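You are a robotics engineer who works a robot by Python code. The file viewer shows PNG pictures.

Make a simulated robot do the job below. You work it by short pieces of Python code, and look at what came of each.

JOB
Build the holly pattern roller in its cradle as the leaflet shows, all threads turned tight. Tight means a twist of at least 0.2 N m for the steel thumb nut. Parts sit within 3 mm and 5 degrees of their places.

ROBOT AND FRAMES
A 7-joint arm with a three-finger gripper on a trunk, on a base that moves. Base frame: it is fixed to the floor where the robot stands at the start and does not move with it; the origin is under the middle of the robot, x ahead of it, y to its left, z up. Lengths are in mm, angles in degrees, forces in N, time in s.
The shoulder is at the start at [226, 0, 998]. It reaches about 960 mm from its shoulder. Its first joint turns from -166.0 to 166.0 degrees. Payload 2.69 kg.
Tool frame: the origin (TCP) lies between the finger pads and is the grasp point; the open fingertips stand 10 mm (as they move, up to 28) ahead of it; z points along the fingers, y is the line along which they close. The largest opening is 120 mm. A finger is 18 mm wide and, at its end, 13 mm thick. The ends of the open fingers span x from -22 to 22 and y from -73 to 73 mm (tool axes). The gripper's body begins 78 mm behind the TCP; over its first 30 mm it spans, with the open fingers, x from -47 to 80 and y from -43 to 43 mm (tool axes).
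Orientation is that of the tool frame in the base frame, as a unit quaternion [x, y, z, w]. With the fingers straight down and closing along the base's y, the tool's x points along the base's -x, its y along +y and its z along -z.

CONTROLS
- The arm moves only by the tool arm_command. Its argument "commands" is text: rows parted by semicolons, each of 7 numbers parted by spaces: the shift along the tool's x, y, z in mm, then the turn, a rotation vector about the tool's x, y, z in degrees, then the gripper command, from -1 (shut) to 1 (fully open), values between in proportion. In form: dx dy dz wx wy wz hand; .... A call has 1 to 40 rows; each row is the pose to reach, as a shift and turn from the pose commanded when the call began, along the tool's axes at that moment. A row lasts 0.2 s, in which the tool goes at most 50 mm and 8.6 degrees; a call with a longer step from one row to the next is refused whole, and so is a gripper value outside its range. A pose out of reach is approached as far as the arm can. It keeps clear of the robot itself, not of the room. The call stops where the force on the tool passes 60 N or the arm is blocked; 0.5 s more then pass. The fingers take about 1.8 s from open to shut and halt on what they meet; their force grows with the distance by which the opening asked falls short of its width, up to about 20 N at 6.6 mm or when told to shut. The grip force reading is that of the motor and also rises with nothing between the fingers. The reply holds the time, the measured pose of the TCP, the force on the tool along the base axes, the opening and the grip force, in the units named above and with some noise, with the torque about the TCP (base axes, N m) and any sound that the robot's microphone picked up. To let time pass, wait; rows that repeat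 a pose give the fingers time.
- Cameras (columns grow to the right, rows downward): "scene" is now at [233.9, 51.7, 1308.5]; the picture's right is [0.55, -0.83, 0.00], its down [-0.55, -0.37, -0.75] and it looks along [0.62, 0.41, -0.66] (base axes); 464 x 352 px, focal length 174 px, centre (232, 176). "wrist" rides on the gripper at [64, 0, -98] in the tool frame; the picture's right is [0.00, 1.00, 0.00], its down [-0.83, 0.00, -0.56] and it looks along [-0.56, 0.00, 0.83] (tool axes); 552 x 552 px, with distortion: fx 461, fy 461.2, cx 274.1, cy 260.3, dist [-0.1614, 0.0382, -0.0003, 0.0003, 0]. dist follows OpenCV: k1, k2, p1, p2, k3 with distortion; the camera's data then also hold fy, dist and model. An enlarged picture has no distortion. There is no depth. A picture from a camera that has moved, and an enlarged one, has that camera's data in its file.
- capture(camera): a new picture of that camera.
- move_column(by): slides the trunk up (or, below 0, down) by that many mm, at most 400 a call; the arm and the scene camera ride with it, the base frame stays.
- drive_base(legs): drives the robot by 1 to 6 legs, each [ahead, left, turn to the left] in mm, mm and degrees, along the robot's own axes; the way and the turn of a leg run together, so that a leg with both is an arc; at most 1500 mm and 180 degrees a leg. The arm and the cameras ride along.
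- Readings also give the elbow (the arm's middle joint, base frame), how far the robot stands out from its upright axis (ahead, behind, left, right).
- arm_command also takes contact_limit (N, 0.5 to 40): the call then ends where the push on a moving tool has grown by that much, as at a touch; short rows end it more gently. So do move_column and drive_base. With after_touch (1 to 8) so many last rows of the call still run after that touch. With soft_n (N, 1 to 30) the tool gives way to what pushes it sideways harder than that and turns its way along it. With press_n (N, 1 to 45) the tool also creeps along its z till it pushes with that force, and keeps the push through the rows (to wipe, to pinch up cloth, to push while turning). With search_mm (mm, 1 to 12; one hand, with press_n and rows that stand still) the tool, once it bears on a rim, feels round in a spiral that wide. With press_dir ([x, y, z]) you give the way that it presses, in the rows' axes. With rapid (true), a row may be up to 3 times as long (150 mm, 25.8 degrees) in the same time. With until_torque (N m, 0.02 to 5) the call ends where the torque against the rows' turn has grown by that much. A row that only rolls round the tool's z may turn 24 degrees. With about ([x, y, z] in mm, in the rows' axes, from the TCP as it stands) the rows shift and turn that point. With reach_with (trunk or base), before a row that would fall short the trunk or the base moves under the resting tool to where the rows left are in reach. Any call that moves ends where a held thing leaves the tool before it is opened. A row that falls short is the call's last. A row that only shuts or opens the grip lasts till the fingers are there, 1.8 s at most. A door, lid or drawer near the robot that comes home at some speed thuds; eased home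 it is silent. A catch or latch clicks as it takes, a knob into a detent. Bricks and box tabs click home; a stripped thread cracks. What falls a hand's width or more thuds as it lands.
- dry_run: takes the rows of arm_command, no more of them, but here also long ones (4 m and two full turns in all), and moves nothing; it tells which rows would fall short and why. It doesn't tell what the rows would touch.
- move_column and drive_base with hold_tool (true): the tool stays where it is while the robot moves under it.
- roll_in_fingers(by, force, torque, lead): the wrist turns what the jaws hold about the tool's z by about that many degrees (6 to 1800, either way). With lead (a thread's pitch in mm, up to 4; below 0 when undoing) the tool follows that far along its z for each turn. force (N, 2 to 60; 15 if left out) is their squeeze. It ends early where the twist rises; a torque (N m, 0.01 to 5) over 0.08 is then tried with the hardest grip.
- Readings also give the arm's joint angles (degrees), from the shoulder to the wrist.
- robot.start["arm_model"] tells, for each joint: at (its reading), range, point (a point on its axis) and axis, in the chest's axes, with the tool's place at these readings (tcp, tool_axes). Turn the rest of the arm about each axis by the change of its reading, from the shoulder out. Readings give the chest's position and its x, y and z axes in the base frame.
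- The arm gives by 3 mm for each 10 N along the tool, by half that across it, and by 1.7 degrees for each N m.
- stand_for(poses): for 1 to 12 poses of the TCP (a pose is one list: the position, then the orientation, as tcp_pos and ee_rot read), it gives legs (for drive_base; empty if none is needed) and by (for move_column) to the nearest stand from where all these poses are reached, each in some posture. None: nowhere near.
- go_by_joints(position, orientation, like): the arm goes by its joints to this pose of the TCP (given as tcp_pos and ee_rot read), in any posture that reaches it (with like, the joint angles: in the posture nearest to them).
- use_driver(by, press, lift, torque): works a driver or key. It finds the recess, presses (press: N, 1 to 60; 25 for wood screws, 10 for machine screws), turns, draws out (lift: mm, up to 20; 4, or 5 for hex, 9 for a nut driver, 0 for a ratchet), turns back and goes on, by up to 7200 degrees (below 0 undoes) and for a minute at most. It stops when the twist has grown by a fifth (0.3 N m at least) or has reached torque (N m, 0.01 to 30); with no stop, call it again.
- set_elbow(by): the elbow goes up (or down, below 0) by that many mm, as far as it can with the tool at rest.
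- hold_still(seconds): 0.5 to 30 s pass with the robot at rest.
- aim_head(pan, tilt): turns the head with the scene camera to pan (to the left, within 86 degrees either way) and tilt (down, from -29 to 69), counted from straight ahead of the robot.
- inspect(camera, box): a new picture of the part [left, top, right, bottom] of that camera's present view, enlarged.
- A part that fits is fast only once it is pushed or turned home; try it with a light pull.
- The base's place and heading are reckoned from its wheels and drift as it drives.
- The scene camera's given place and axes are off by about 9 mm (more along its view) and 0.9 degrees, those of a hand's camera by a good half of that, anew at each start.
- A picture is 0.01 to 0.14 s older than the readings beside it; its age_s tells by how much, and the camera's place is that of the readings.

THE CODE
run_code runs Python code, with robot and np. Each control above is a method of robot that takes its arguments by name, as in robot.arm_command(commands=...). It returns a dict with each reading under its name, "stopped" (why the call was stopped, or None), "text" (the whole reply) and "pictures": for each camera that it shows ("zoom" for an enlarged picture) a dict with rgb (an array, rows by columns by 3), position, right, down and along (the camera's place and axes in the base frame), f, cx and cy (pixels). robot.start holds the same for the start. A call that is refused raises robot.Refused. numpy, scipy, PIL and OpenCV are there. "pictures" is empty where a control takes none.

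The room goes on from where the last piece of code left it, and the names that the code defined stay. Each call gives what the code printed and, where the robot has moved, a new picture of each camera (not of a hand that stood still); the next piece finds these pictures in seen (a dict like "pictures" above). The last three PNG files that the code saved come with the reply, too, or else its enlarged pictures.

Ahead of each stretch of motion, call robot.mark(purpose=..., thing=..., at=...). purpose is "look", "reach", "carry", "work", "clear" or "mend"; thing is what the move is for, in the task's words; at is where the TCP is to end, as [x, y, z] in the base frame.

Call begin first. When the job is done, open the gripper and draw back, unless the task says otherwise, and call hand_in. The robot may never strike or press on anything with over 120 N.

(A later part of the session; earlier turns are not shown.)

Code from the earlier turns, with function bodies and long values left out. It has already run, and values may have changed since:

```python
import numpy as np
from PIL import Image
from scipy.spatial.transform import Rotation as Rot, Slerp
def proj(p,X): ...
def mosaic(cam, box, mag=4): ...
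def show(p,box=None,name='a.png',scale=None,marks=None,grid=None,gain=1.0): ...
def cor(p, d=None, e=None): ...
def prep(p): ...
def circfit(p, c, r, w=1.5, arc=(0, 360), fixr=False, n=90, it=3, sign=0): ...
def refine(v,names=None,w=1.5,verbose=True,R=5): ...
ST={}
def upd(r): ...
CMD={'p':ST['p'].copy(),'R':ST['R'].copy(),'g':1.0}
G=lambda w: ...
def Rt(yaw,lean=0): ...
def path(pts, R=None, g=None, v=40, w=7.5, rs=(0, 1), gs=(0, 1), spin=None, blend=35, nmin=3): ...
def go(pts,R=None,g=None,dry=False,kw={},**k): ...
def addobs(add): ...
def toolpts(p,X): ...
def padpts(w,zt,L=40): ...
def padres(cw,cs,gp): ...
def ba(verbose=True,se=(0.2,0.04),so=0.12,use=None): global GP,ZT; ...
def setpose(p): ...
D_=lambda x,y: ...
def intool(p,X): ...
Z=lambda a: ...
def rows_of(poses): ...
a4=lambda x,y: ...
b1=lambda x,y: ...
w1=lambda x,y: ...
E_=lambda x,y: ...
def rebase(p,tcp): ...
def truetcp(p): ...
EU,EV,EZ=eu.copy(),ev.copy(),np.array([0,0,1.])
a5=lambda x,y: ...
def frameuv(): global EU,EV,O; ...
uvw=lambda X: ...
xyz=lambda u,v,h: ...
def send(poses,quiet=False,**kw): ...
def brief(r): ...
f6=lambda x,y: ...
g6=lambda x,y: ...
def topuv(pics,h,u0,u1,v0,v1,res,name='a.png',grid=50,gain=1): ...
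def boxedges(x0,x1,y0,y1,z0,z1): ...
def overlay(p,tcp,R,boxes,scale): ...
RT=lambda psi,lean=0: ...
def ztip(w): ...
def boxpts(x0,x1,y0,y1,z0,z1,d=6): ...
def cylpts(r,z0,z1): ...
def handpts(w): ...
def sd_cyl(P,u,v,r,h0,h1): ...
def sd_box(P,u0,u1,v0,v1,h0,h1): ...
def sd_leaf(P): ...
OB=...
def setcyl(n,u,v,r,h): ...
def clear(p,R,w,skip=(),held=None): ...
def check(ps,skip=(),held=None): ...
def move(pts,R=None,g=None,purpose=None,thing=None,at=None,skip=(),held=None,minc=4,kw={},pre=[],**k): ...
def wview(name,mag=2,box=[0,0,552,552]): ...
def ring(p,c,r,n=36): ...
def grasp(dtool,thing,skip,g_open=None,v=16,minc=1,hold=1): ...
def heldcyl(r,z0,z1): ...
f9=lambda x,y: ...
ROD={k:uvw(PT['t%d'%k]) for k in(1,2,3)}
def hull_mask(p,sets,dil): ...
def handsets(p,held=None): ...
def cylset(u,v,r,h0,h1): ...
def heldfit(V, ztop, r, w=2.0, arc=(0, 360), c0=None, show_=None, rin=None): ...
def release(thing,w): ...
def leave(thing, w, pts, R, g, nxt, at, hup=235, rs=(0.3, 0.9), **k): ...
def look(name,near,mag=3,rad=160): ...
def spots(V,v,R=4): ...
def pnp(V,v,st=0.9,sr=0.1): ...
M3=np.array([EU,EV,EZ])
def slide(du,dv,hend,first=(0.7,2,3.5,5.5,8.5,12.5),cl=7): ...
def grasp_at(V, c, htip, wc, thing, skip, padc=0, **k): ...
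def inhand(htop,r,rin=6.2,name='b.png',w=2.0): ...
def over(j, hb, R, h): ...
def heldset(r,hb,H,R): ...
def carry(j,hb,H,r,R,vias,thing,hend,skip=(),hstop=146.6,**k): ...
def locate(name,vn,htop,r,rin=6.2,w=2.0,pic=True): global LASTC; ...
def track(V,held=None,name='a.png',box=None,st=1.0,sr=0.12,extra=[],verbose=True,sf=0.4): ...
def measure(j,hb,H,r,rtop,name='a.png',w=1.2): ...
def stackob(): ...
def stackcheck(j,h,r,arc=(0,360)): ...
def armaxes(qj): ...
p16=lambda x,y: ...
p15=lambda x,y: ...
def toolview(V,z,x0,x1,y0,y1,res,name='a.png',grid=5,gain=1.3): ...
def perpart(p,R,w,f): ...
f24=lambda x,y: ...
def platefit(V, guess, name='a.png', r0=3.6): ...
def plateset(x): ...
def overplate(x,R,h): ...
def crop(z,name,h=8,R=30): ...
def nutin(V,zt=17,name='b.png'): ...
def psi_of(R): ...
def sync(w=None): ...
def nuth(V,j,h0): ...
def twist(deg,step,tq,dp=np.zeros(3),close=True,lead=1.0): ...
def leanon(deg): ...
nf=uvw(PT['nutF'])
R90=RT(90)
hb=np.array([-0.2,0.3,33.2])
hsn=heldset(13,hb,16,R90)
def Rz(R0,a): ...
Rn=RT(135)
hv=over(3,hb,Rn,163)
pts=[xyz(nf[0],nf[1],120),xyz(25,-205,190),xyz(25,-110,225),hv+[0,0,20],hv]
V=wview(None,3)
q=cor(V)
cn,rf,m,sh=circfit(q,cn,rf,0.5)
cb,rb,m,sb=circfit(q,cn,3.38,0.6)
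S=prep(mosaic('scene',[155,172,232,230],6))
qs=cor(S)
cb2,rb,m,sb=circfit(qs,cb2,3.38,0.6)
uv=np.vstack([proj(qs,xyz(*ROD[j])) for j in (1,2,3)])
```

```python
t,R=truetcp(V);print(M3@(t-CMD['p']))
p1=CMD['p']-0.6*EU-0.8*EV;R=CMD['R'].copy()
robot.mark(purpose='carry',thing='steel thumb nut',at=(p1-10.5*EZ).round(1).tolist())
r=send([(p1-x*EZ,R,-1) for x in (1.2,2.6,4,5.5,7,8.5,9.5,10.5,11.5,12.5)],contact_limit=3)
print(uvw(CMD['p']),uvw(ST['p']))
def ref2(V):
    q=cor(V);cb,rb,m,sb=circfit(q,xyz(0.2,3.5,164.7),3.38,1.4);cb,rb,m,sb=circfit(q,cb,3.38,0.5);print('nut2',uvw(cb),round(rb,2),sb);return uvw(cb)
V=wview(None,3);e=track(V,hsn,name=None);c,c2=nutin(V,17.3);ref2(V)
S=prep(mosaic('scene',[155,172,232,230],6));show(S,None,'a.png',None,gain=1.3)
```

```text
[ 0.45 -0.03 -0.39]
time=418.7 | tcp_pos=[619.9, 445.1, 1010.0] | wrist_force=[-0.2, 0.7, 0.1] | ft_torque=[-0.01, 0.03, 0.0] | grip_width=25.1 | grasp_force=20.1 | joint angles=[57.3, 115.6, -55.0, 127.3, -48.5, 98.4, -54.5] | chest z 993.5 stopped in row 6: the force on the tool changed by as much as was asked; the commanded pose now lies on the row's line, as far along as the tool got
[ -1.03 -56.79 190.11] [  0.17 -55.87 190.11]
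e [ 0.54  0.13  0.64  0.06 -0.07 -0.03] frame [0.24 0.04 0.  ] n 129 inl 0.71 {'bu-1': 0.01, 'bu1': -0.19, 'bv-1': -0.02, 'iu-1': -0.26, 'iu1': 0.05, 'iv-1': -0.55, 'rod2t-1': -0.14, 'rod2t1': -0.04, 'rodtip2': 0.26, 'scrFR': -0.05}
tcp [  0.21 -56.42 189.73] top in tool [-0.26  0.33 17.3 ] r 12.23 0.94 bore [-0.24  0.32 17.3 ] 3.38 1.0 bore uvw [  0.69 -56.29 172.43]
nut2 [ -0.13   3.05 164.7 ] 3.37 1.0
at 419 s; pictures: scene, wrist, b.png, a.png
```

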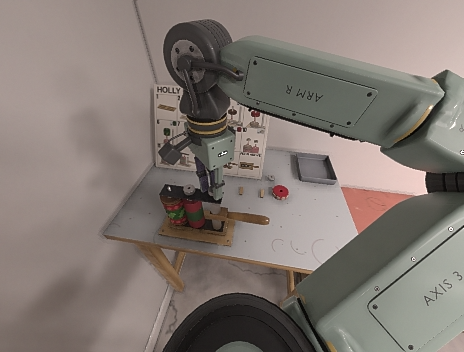

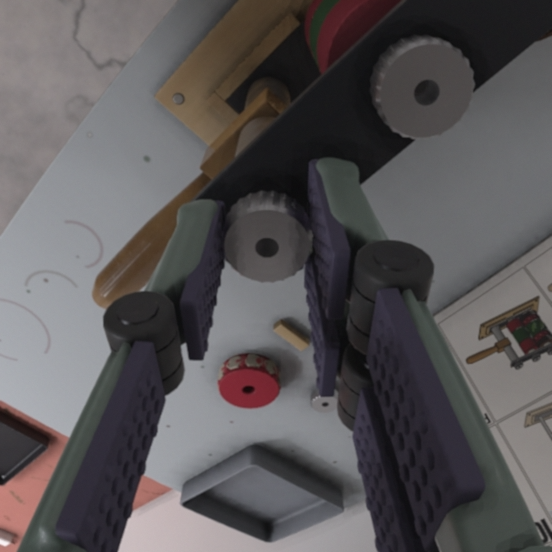

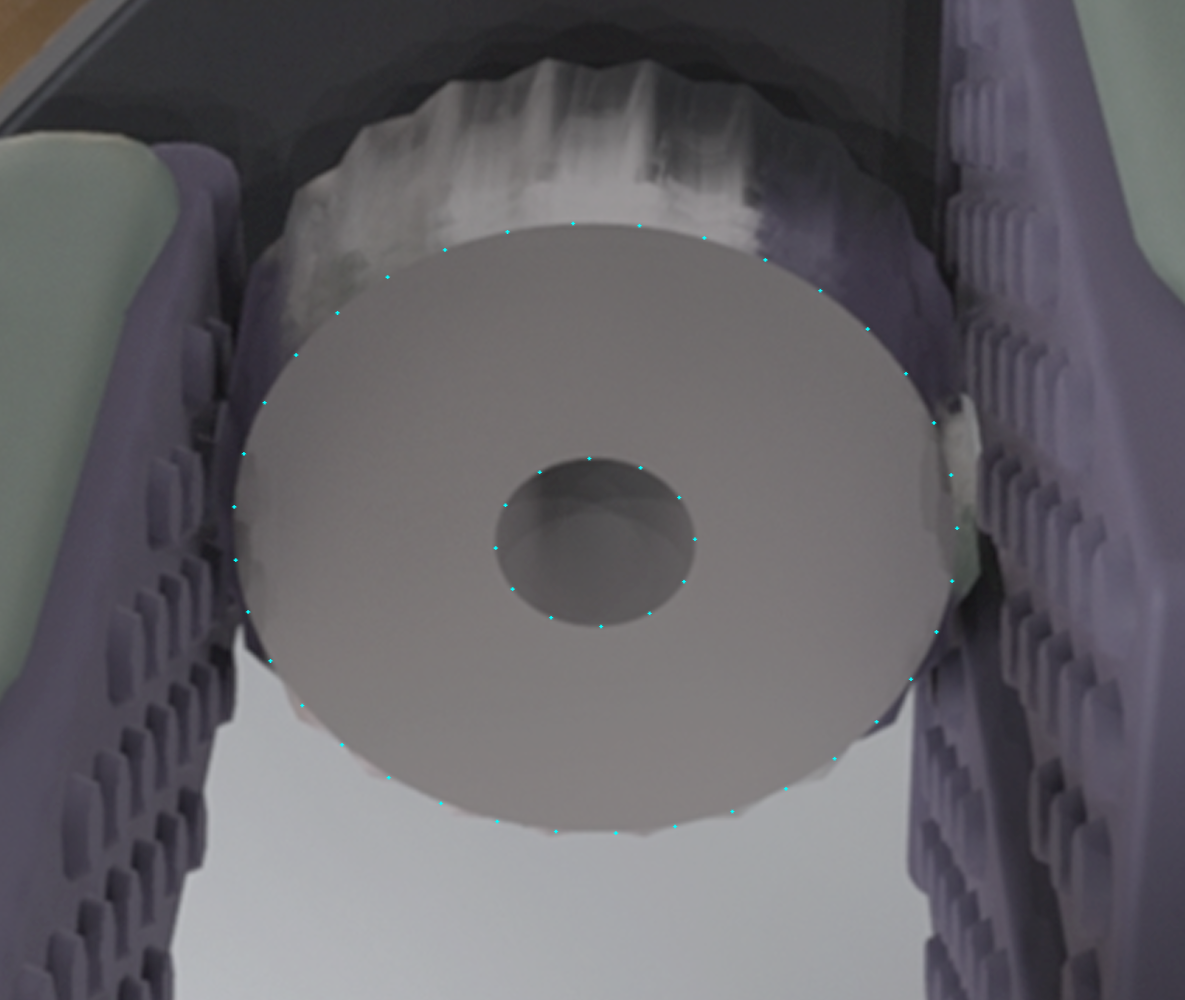

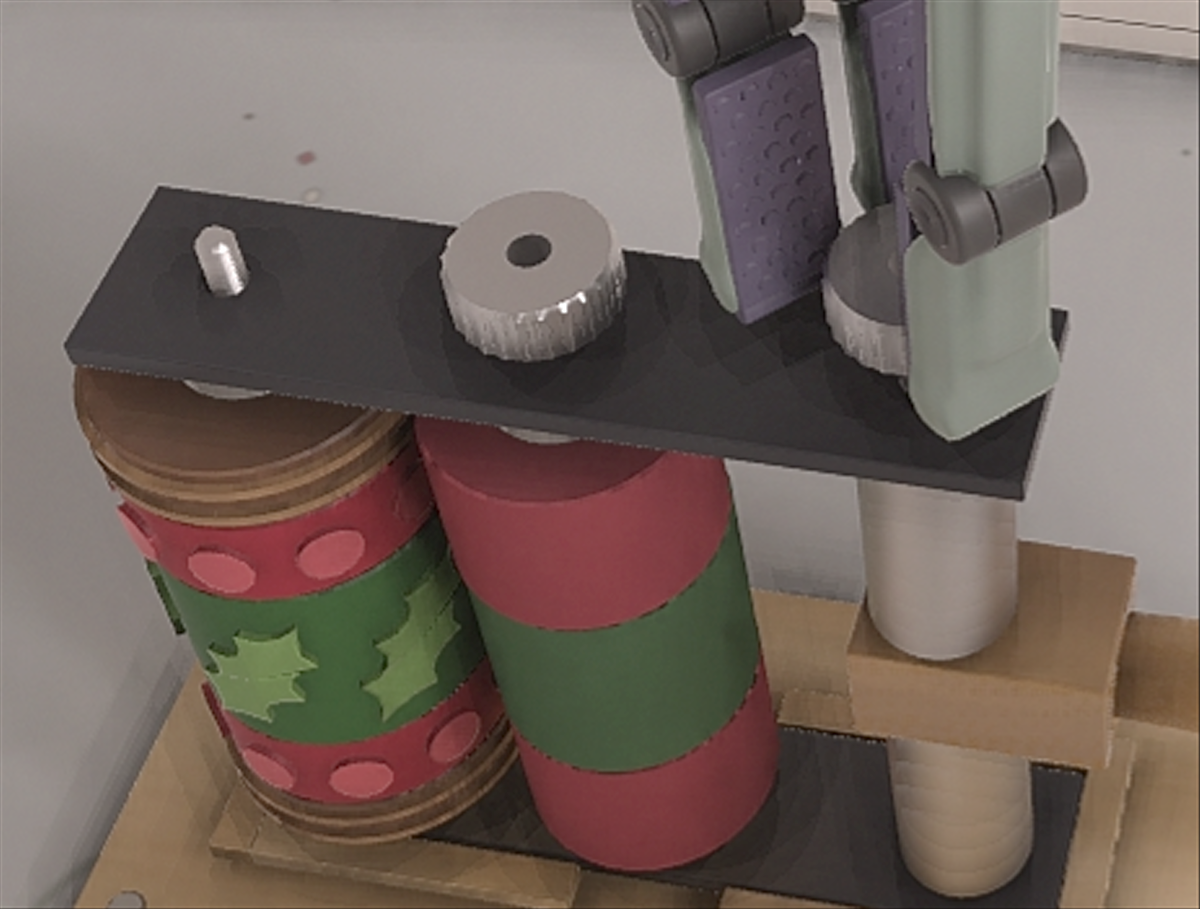

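```python
p1=CMD['p']-0.9*EU-0.5*EV;R=CMD['R'].copy()
robot.mark(purpose='carry',thing='steel thumb nut',at=(p1-4*EZ).round(1).tolist())
r=send([(p1-x*EZ,R,-1) for x in (0,0.6,1.4,2.4,3.4,4.4,5.4,6.4)],contact_limit=4)
print(uvw(CMD['p']),uvw(ST['p']))
V=wview(None,3);e=track(V,hsn,name=None);c,c2=nutin(V,17.3);ref2(V)
S=prep(mosaic('scene',[155,172,232,230],6));show(S,None,'a.png',None,gain=1.3)
```

```text
time=421.2 | tcp_pos=[619.2, 443.0, 1005.1] | wrist_force=[-0.4, 0.6, 0.0] | ft_torque=[0.0, 0.03, 0.02] | grip_width=25.1 | grasp_force=19.7 | joint angles=[57.5, 115.3, -55.3, 127.9, -48.8, 98.1, -54.3] | chest z 993.4 stopped in row 8: the force on the tool changed by as much as was asked; the commanded pose now lies on the row's line, as far along as the tool got
[ -1.93 -57.29 185.21] [ -0.95 -57.77 185.21]
e [ 0.59 -0.07  0.91  0.11 -0.08 -0.04] frame [ 0.45 -0.05  0.01] n 128 inl 0.66 {'bu-1': 0.01, 'bu1': 0.16, 'bv-1': 0.01, 'iu-1': -0.41, 'iu1': -0.08, 'iv-1': -0.6, 'rod2t-1': -0.19, 'rod2t1': -0.02, 'rodtip2': -0.12, 'scrFR': -0.04}
tcp [ -0.66 -57.34 184.55] top in tool [-0.22  0.37 17.3 ] r 12.22 0.93 bore [-0.2   0.36 17.3 ] 3.38 1.0 bore uvw [ -0.18 -57.17 167.25]
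nut2 [ -0.64   2.74 164.7 ] 3.34 1.0
at 421 s; pictures: scene, wrist, b.png, a.png
```

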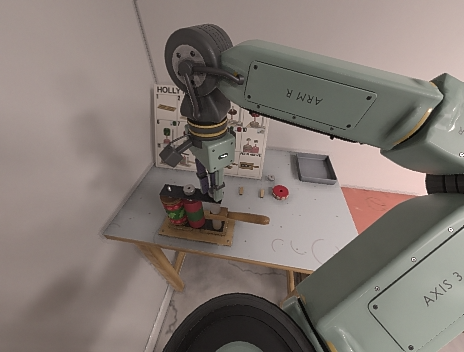

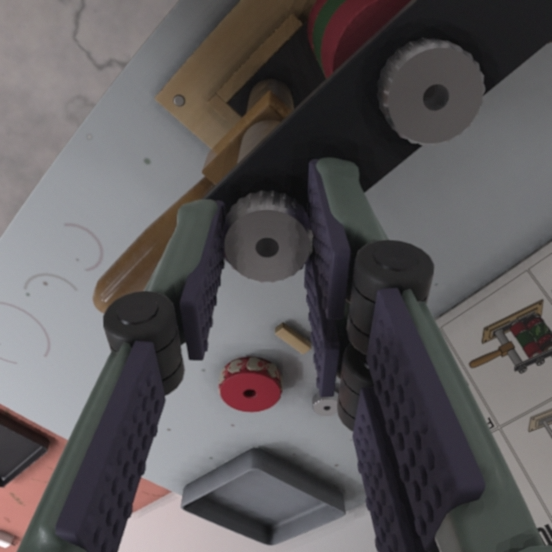

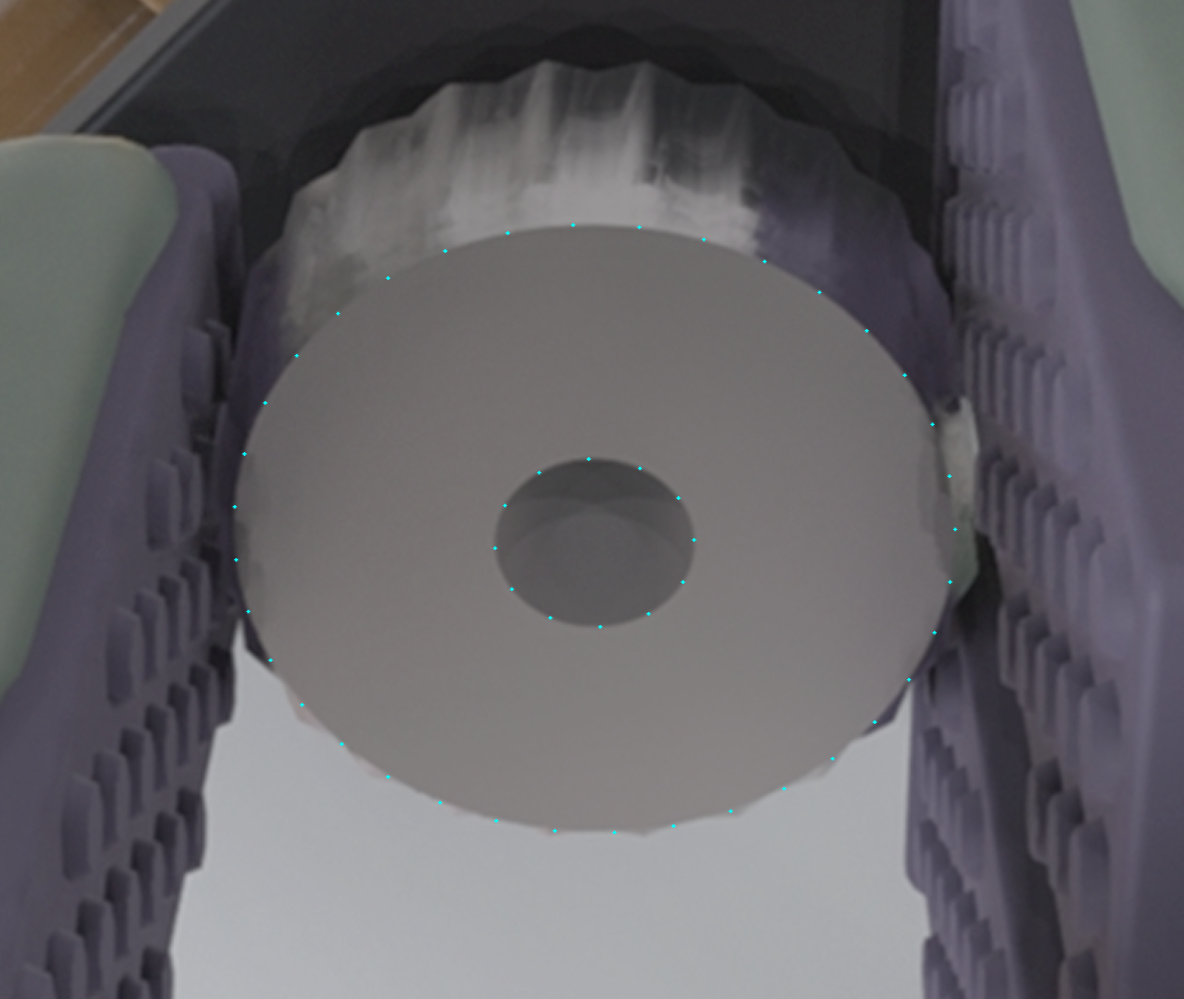

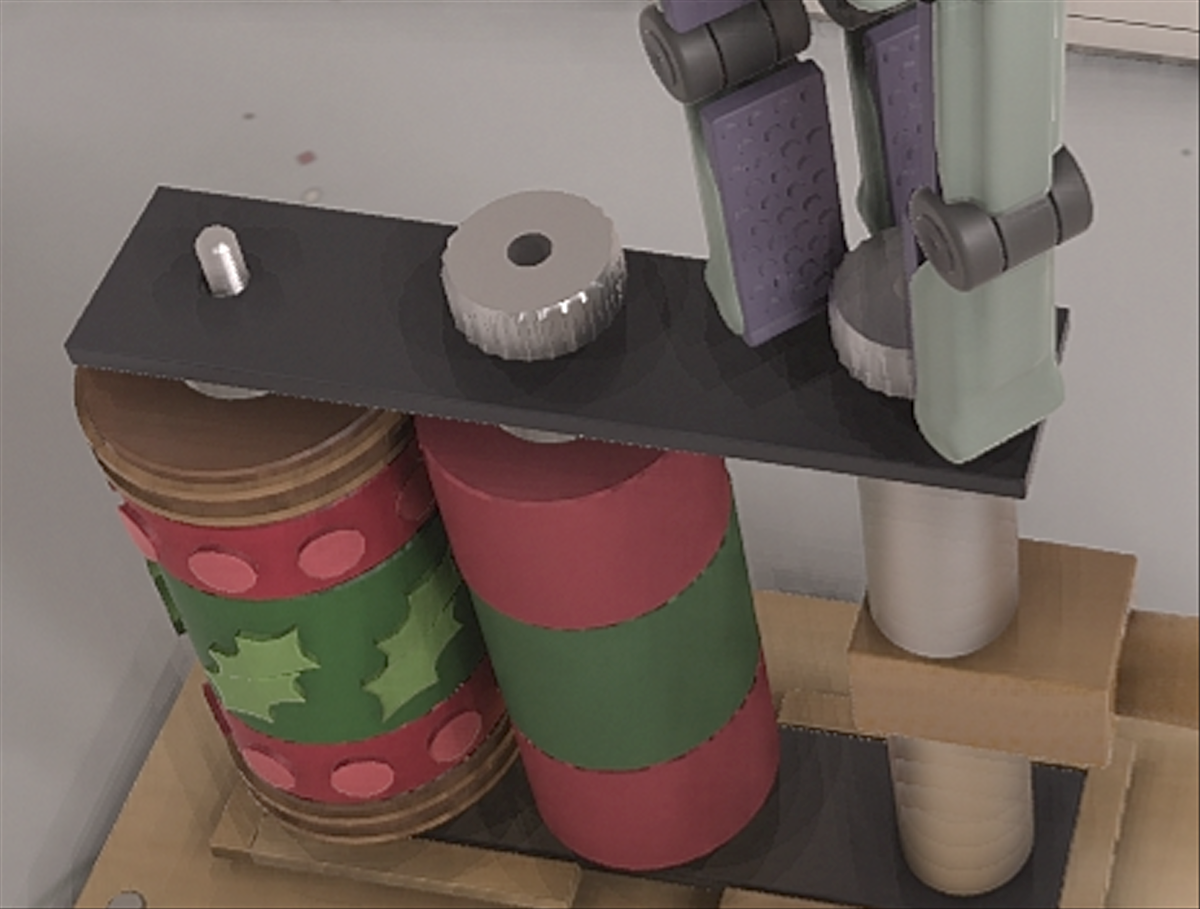

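```python
def steps(deg,mx):
    n=int(np.ceil(abs(deg)/mx))+1;w=np.ones(n);w[0]=w[-1]=0.5;return np.cumsum(w)/w.sum()*deg
TURN=dict(total=0)
def stroke(psi_end,mx=16,tq=0.15,lead=1.0,quiet=False):
    p=CMD['p'].copy();R0=CMD['R'].copy();a0=CMD['psi'];deg=a0-psi_end;ps=[]
    if CMD['g']>-0.99:ps.append((p,R0,-1))
    dz=-EZ*lead/360
    try:r=send(ps+[(p+dz*a,Rz(R0,a),-1) for a in steps(deg,mx)],quiet=quiet,until_torque=tq)
    except robot.Refused as ex:
        print('refused',ex);r=send(ps+[(p,Rz(R0,a),-1) for a in steps(deg,mx)],quiet=quiet,until_torque=tq)
    a1=psi_end+(psi_of(ST['R'])-psi_end+180)%360-180 if not r['stopped'] else a0-(a0-psi_of(ST['R'])+5)%360+5
    CMD['psi']=a1 if r['stopped'] else psi_end;TURN['total']+=a0-CMD['psi'];print('  turned',round(a0-CMD['psi']),'total',round(TURN['total']),'tcp',uvw(ST['p']),'cmd',uvw(CMD['p']),r['stopped'] or '');return r
def back(psi_to,w=34,dp=np.zeros(3),quiet=True):
    p=CMD['p'].copy();R0=CMD['R'].copy();deg=psi_to-CMD['psi']
    ps=[(p,R0,G(w))]+[(p,Rz(R0,-a),G(w)) for a in steps(deg,23)]
    if np.any(dp):ps.append((p+dp,ps[-1][1],G(w)))
    r=send(ps,quiet=quiet);CMD['psi']=psi_to;return r
CMD['psi']=135.
robot.mark(purpose='work',thing='steel thumb nut',at=(CMD['p']-4*EZ).round(1).tolist())
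r=stroke(-35)
V=wview(None,3,[60,30,490,460]);c,c2=nutin(V,17.3)
```

```text
time=424.0 | tcp_pos=[619.0, 443.3, 1004.7] | wrist_force=[0.9, -0.1, 0.3] | ft_torque=[0.0, 0.04, 0.02] | grip_width=25.1 | grasp_force=19.8 | joint angles=[57.3, 115.3, -55.2, 127.9, -48.9, 98.2, 115.7] | chest z 993.1
  turned 170 total 170 tcp [ -1.08 -57.44 184.81] cmd [ -1.93 -57.29 184.74] 
tcp [ -1.68 -57.34 184.76] top in tool [-0.21  0.3  17.3 ] r 12.2 0.93 bore [-0.19  0.32 17.3 ] 3.36 1.0 bore uvw [ -1.91 -57.48 167.46]
at 424 s; pictures: scene, wrist, b.png
```

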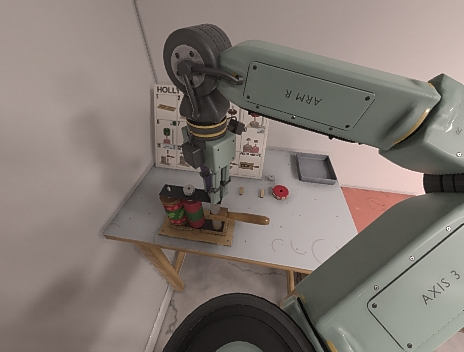

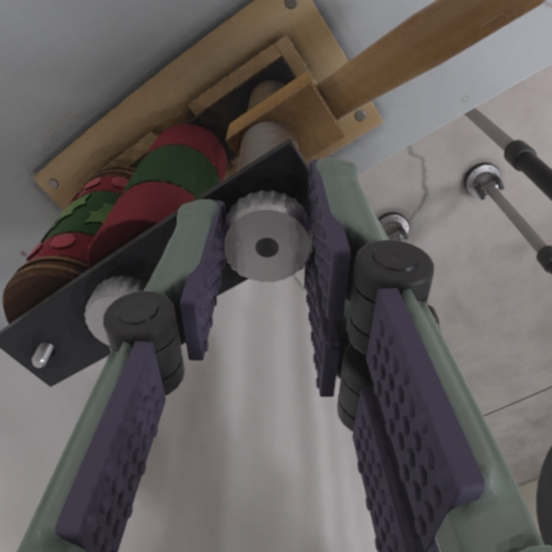

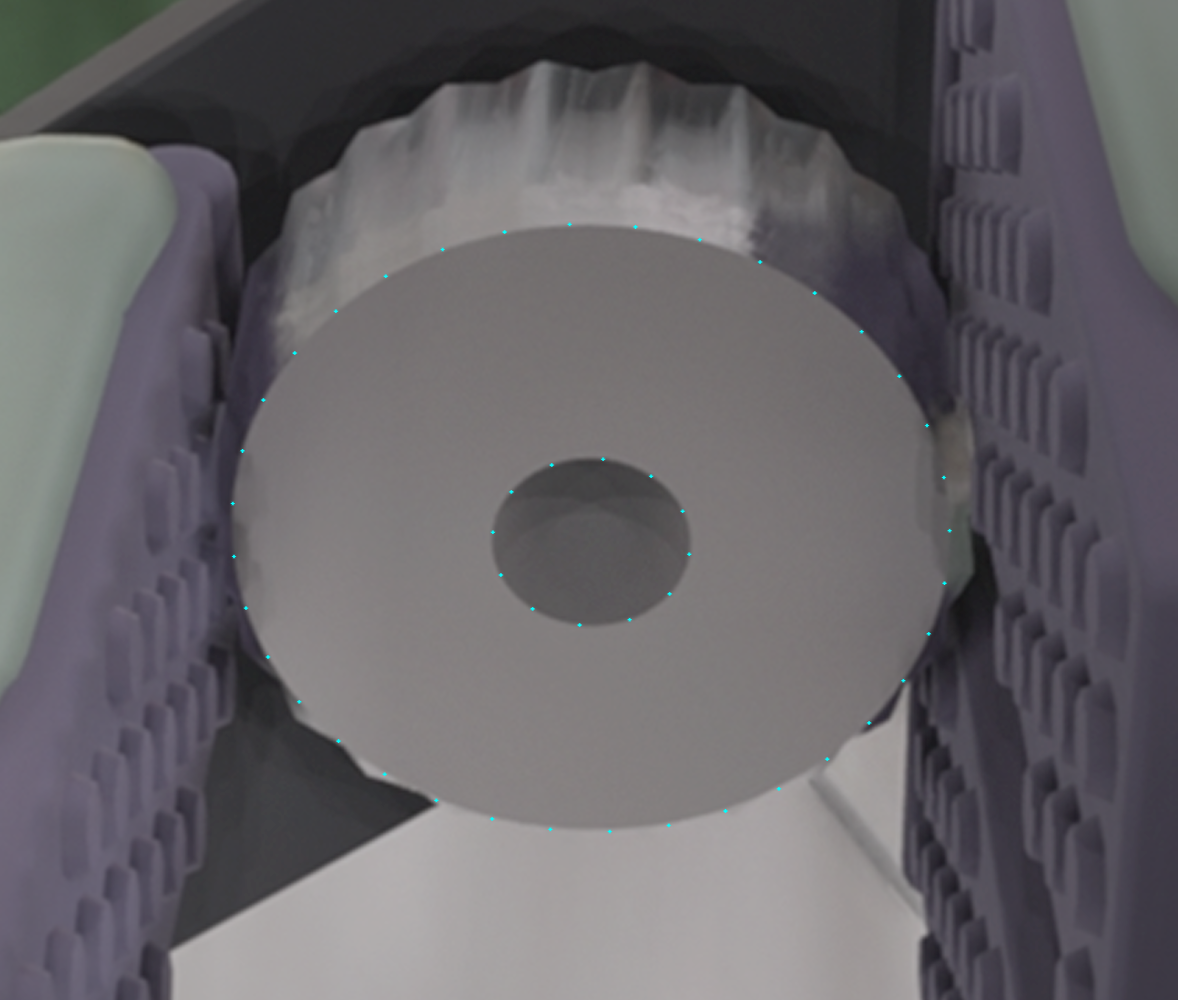

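```python
ps=[(CMD['p'],Rz(CMD['R'],-a),G(34)) for a in steps(250,23)];Rb=ps[-1][1];ps+=[(CMD['p'],Rz(Rb,a),G(34)) for a in steps(265,23)]
t_=robot.dry_run(commands=rows_of(ps))['text'];print(t_,check(ps,['t3','top']))
assert 'every row is in reach' in t_
for k in range(2):
    back(215);r=stroke(-50)
    if r['stopped']:break
V=wview(None,3);e=track(V,heldset(13,hb,16,CMD['R']),name=None);c,c2=nutin(V,17.3)
S=prep(mosaic('scene',[155,172,232,230],6));show(S,None,'a.png',None,gain=1.3)
```

```text
every row is in reach (10.8, 'n2', 11)
time=431.9 | tcp_pos=[617.9, 444.4, 1003.5] | wrist_force=[0.2, 0.7, 0.5] | ft_torque=[0.01, -0.01, -0.03] | grip_width=24.9 | grasp_force=19.9 | joint angles=[55.9, 113.6, -55.1, 128.1, -49.8, 99.5, 132.2] | chest z 995.3
  turned 265 total 435 tcp [ -1.93 -56.13 183.61] cmd [ -1.93 -57.29 184.  ] 
time=440.5 | tcp_pos=[618.9, 444.9, 1002.8] | wrist_force=[0.8, 1.2, -0.7] | ft_torque=[0.03, -0.09, 0.0] | grip_width=24.9 | grasp_force=19.7 | joint angles=[57.0, 115.0, -55.3, 128.2, -49.2, 98.3, 131.1] | chest z 993.6
  turned 265 total 700 tcp [ -0.85 -55.85 182.91] cmd [ -1.93 -57.29 183.27] 
e [-0.92  0.79 -0.27  0.07  0.05  0.1 ] frame [0. 0. 0.] n 183 inl 0.89 {'bu-1': 0.02, 'bu1': -0.01, 'bv-1': -0.0, 'bv1': -0.03, 'gap-1': -0.46, 'iu-1': 0.11, 'iu1': -0.03, 'iv-1': -0.18, 'scrBL': -0.02, 'scrBR': -0.09, 'scrFR': -0.11}
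tcp [ -1.24 -55.73 183.91] top in tool [-0.44  0.24 17.3 ] r 12.28 0.99 bore [-0.4   0.24 17.3 ] 3.39 1.0 bore uvw [ -1.58 -55.59 166.61]
at 441 s; pictures: scene, wrist, b.png, a.png
```

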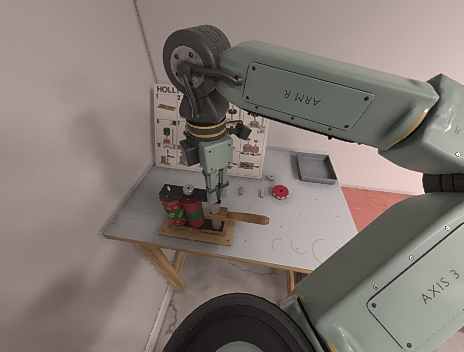

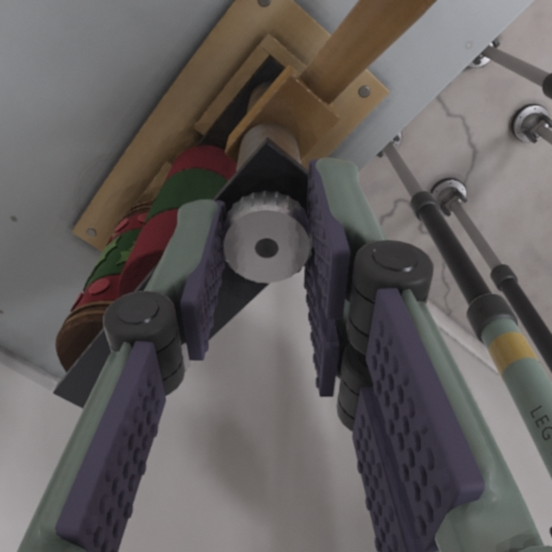

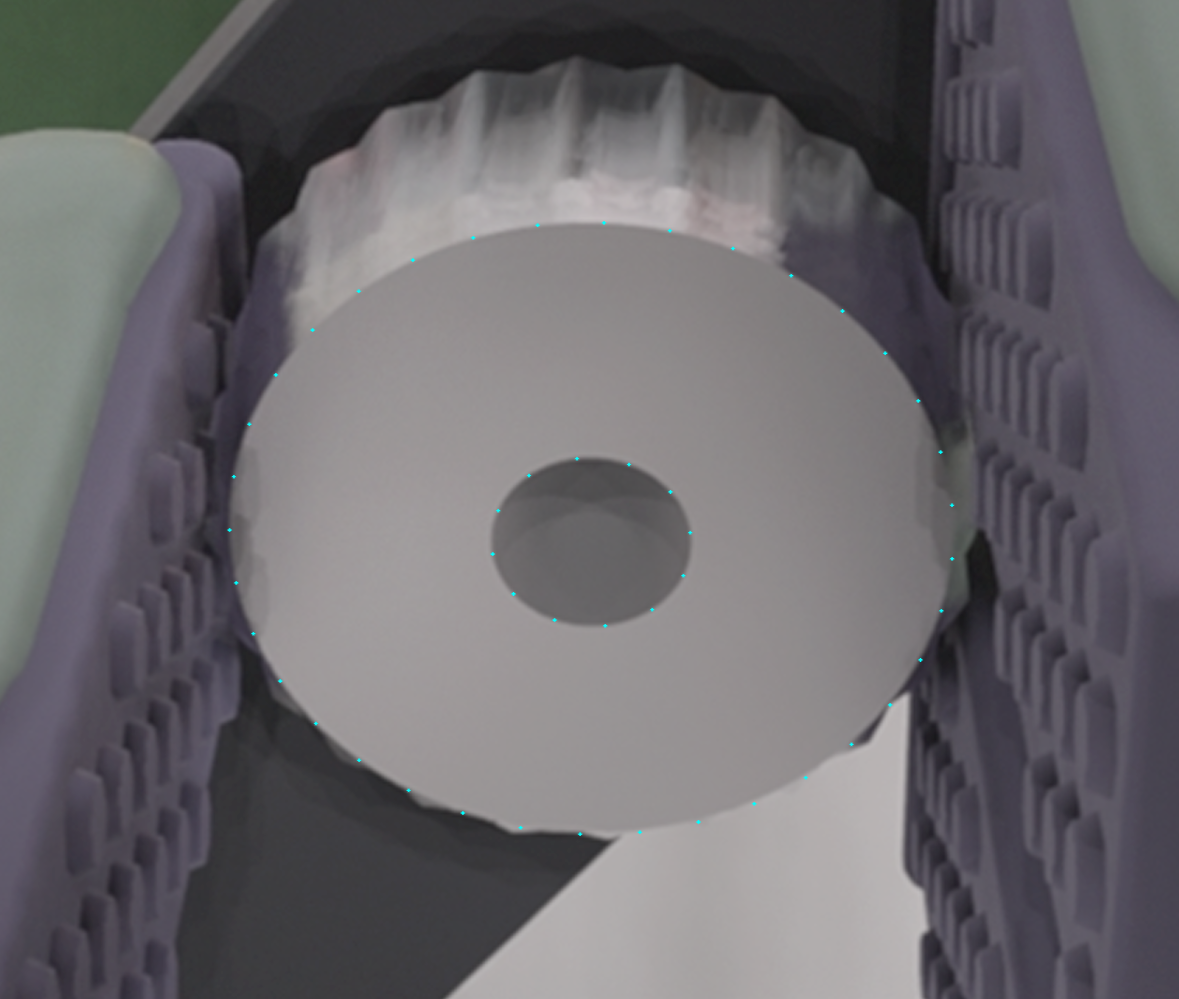

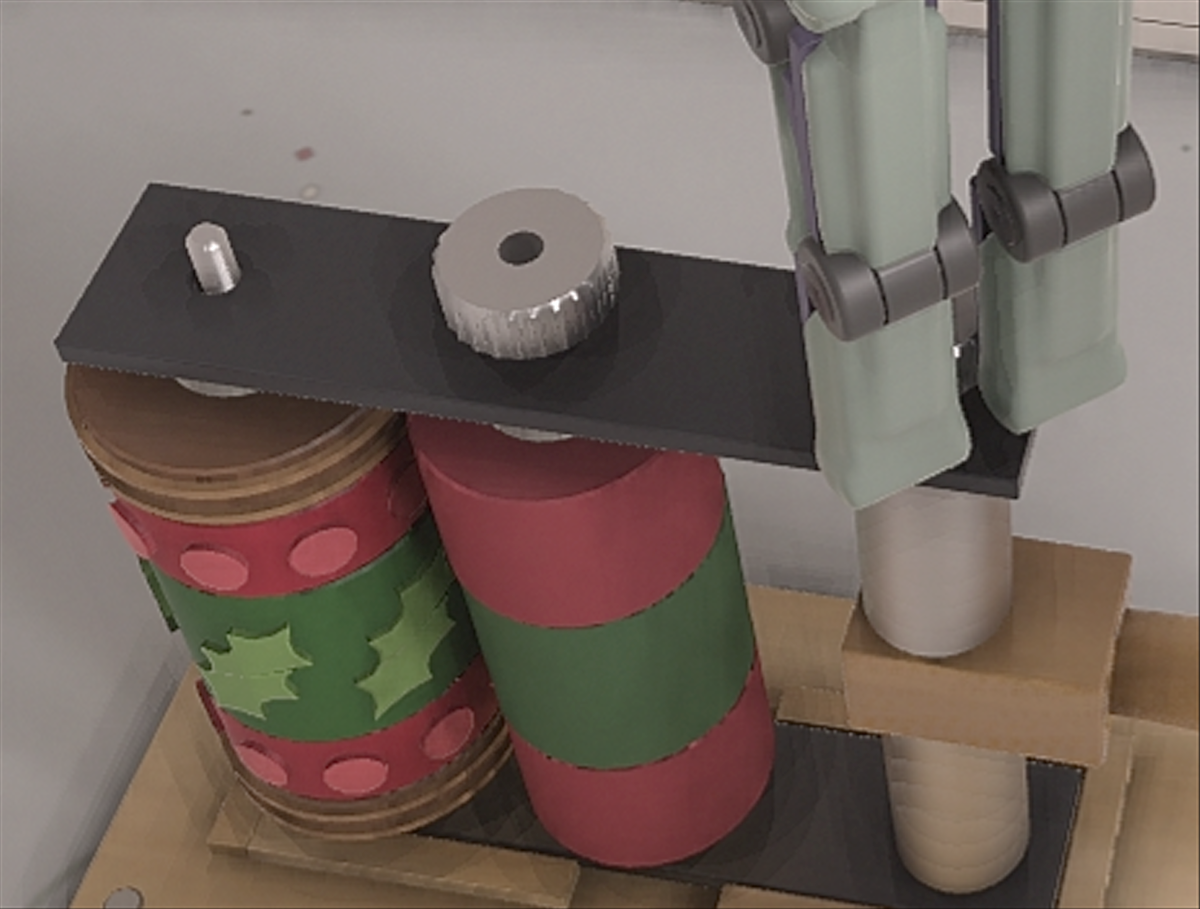

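```python
for k in range(5):
    back(215,dp=(0.7*EU-0.3*EV) if k==0 else np.zeros(3));r=stroke(-50,mx=16 if TURN['total']<1100 else 9,tq=0.12)
    if r['stopped']:break
V=wview(None,3);e=track(V,heldset(13,hb,16,CMD['R']),name=None);c,c2=nutin(V,17.3)
S=prep(mosaic('scene',[155,172,232,230],6));show(S,None,'a.png',None,gain=1.3)
```

```text
time=449.0 | tcp_pos=[619.4, 443.8, 1003.4] | wrist_force=[0.4, 0.0, 1.1] | ft_torque=[0.01, 0.03, 0.02] | grip_width=25.0 | grasp_force=19.7 | joint angles=[56.8, 114.7, -55.5, 128.1, -49.4, 98.6, 131.2] | chest z 993.8
  turned 265 total 965 tcp [ -0.59 -57.03 183.51] cmd [ -1.23 -57.59 182.53] 
time=457.6 | tcp_pos=[620.5, 443.7, 1001.8] | wrist_force=[0.3, -0.3, 0.0] | ft_torque=[-0.02, 0.03, -0.03] | grip_width=24.6 | grasp_force=19.8 | joint angles=[56.5, 114.3, -55.5, 127.9, -49.5, 98.9, 131.3] | chest z 993.5
  turned 265 total 1230 tcp [  0.47 -57.36 181.91] cmd [ -1.23 -57.59 181.8 ] 
time=467.5 | tcp_pos=[619.5, 445.0, 1001.8] | wrist_force=[-0.3, -0.1, 0.3] | ft_torque=[0.01, -0.01, -0.07] | grip_width=25.1 | grasp_force=20.2 | joint angles=[56.5, 114.1, -55.6, 128.3, -49.6, 98.6, 85.9] | chest z 994.9 stopped in row 28: the torque grew by the amount asked; the commanded pose is now the measured one
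  turned 219 total 1449 tcp [ -0.24 -55.88 181.91] cmd [ -0.24 -55.88 181.91] stopped in row 28: the torque grew by the amount asked; the commanded pose is now the measured one
e [-0.44  0.53 -0.31  0.05 -0.02  0.04] frame [-0.15 -0.01 -0.  ] n 232 inl 0.78 {'bu-1': -0.23, 'bu1': 0.01, 'bv-1': 0.04, 'bv1': 0.08, 'gap-1': -0.34, 'iu-1': -0.32, 'iu1': 0.1, 'iv-1': -0.22, 'rod2t-1': 0.32, 'rod2t1': 0.37, 'rodtip2': 0.12, 'scrBL': -0.06, 'scrBR': -0.15, 'scrFR': 0.23}
tcp [ -0.58 -55.47 182.53] top in tool [ 0.34  0.39 17.3 ] r 12.23 0.97 bore [ 0.36  0.36 17.3 ] 3.38 1.0 bore uvw [ -0.25 -55.82 165.23]
at 467 s; pictures: scene, wrist, b.png, a.png
```

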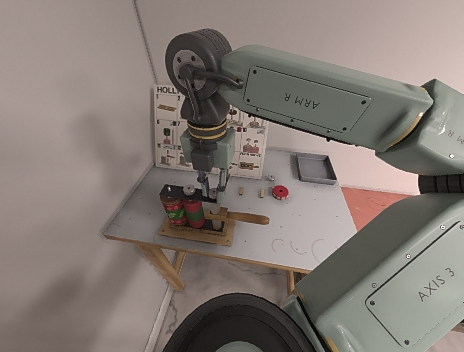

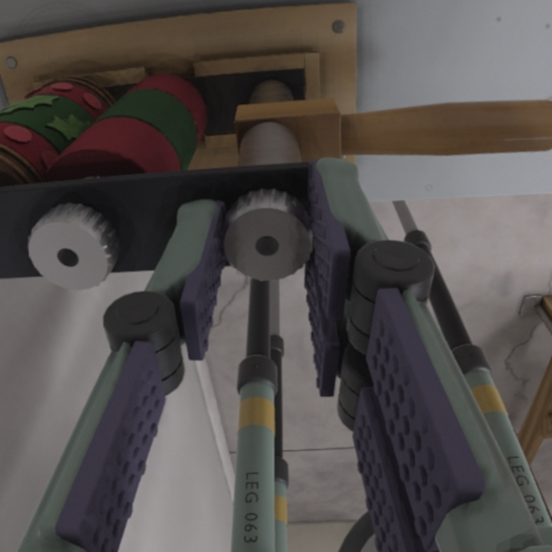

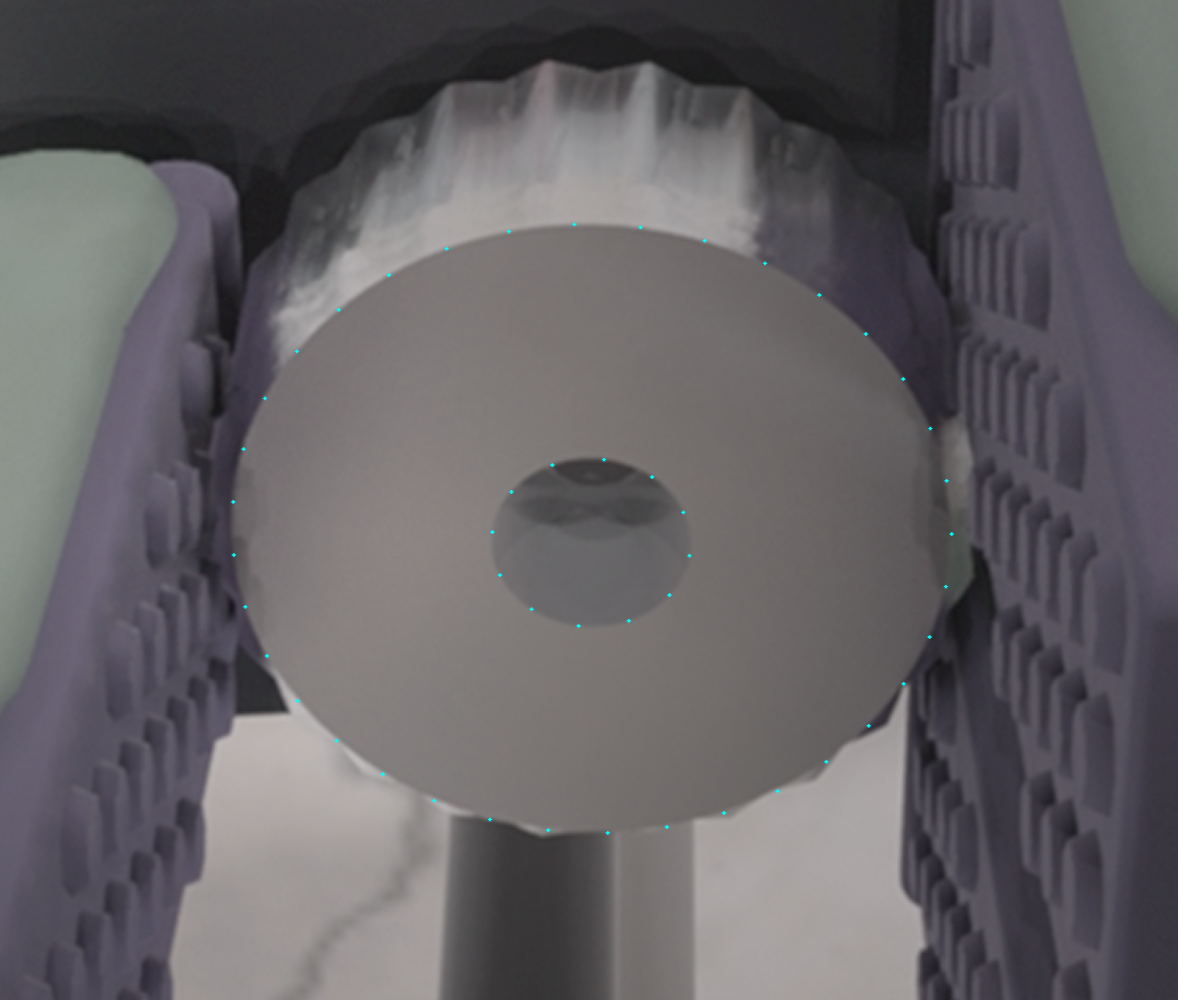

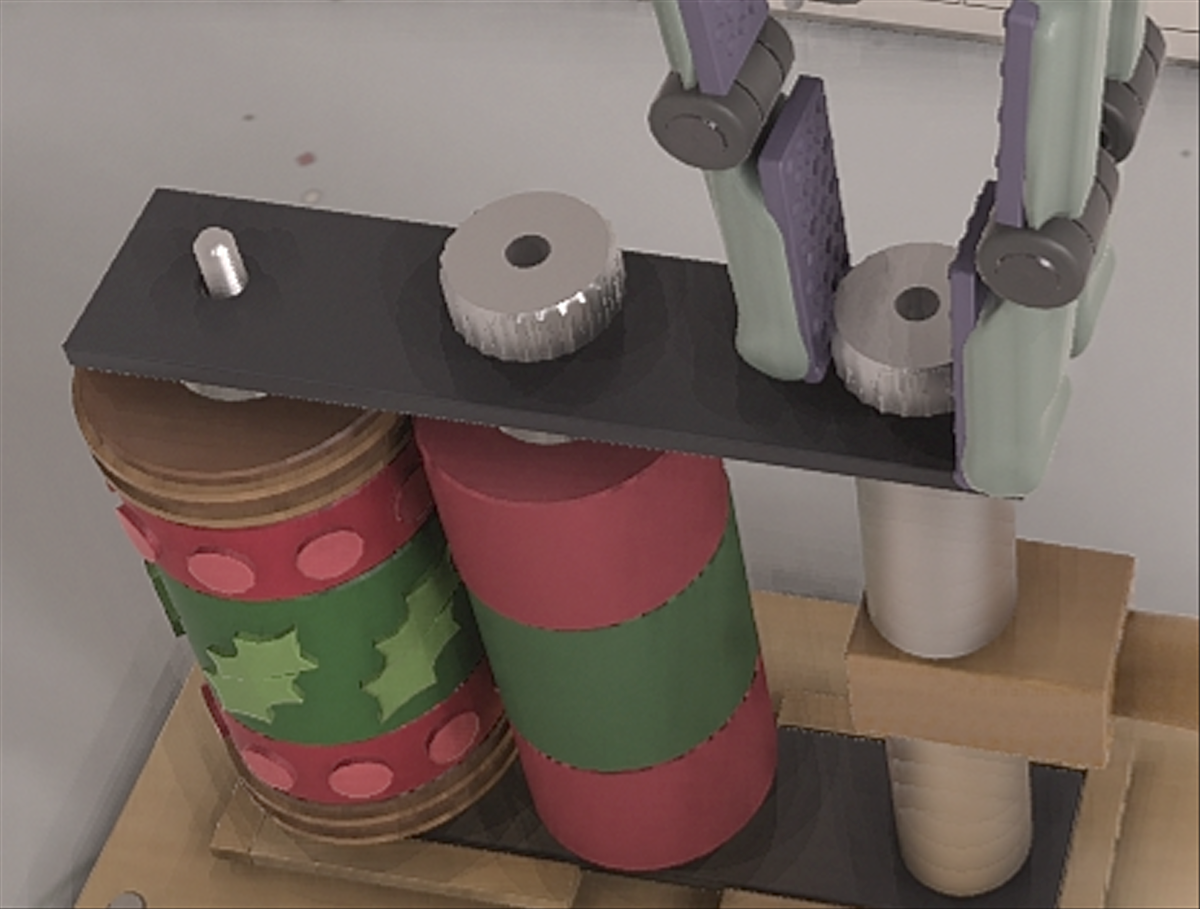

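```python
r=leanon(7)
```

```text
time=469.3 | tcp_pos=[619.3, 445.0, 1001.8] | wrist_force=[-0.4, -3.1, -0.1] | mean force=[0.08, -2.39, 0.36] | ft_torque=[-0.05, -0.04, 0.13] | grip_width=25.1 | grasp_force=20.2 | joint angles=[56.4, 114.2, -55.7, 128.2, -49.6, 98.6, 92.7] | chest z 994.9
psi -4.067438797011589 -> -10.716741781466006
at 469 s; pictures: scene, wrist
```

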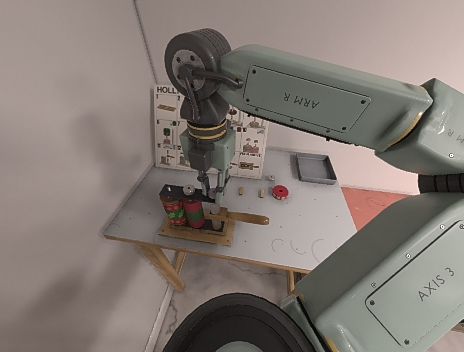

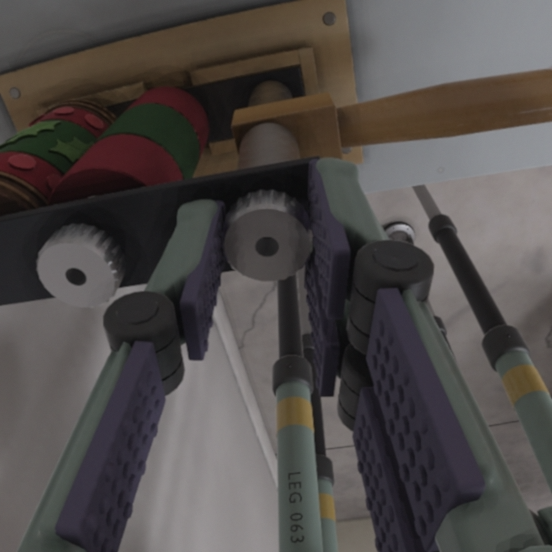

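```python
def knurl(name):
    Z_=wview(None,6,[220,190,312,282]);return Z_
K0=knurl(None)
def leanon(deg,step=1.0):
    p=CMD['p'];R0=CMD['R']
    ps=[(p,Rz(R0,a),-1) for a in np.arange(step,deg+.01,step)]+[(p,Rz(R0,deg),-1)]*2
    r=send(ps);print('psi',psi_of(R0),'->',psi_of(ST['R']));return r
r=leanon(10,2)
K1=knurl(None);Image.fromarray(np.hstack([K0['rgb'],K1['rgb']])).save('a.png')
```

```text
time=470.8 | tcp_pos=[619.4, 444.9, 1001.7] | wrist_force=[0.4, 0.4, -0.9] | mean force=[-0.38, 0.19, 0.22] | ft_torque=[0.04, -0.06, 0.11] | grip_width=25.0 | grasp_force=19.7 | joint angles=[56.0, 113.4, -55.4, 128.2, -50.0, 99.3, 103.0] | chest z 995.3
psi -11.067424846670255 -> -20.581497218640777
at 471 s; pictures: scene, wrist, a.png
```

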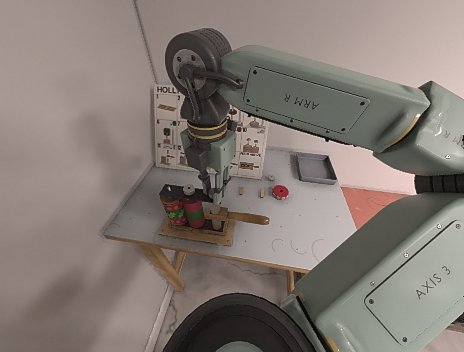

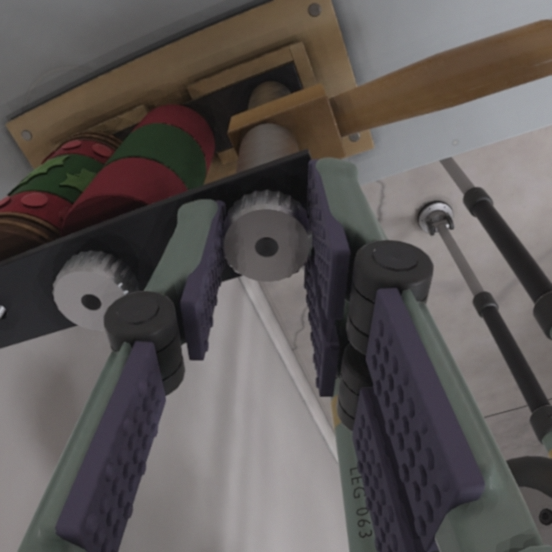

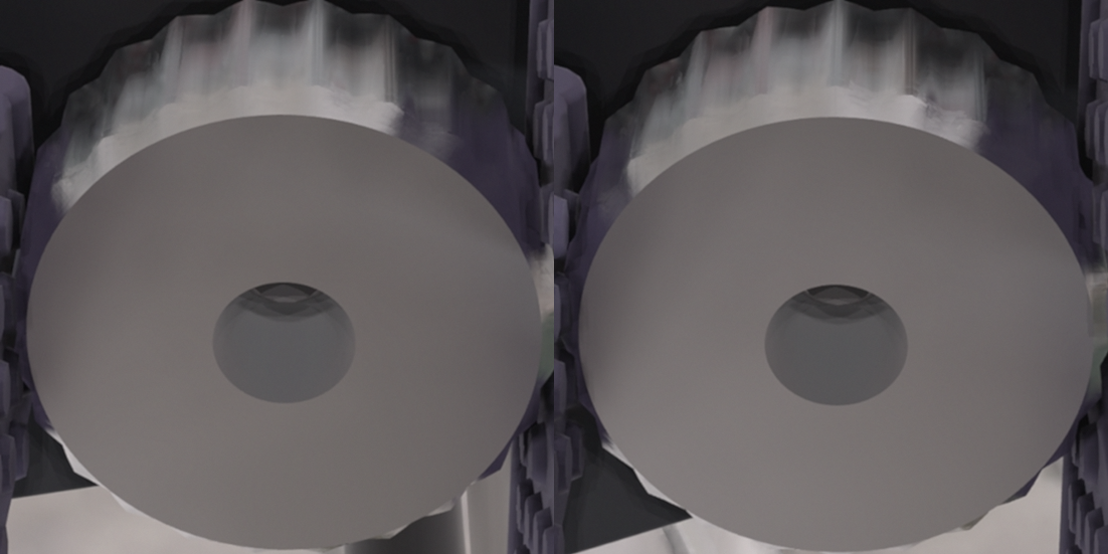

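```python
r=twist(40,2,0.19,close=False,lead=0);print(r['stopped'])
K2=knurl(None);Image.fromarray(np.hstack([K1['rgb'],K2['rgb']])).save('a.png')
```

```text
time=476.7 | tcp_pos=[620.1, 444.1, 1000.4] | wrist_force=[2.3, 0.7, 0.4] | ft_torque=[0.02, -0.05, 0.22] | grip_width=25.0 | grasp_force=20.2 | joint angles=[57.4, 115.0, -55.8, 128.6, -49.3, 97.6, 141.7] | chest z 996.0
psi -21.067405733859548 -> -60.3540478212692 [  0.16 -56.89 180.51]
None
at 477 s; pictures: scene, wrist, a.png
```

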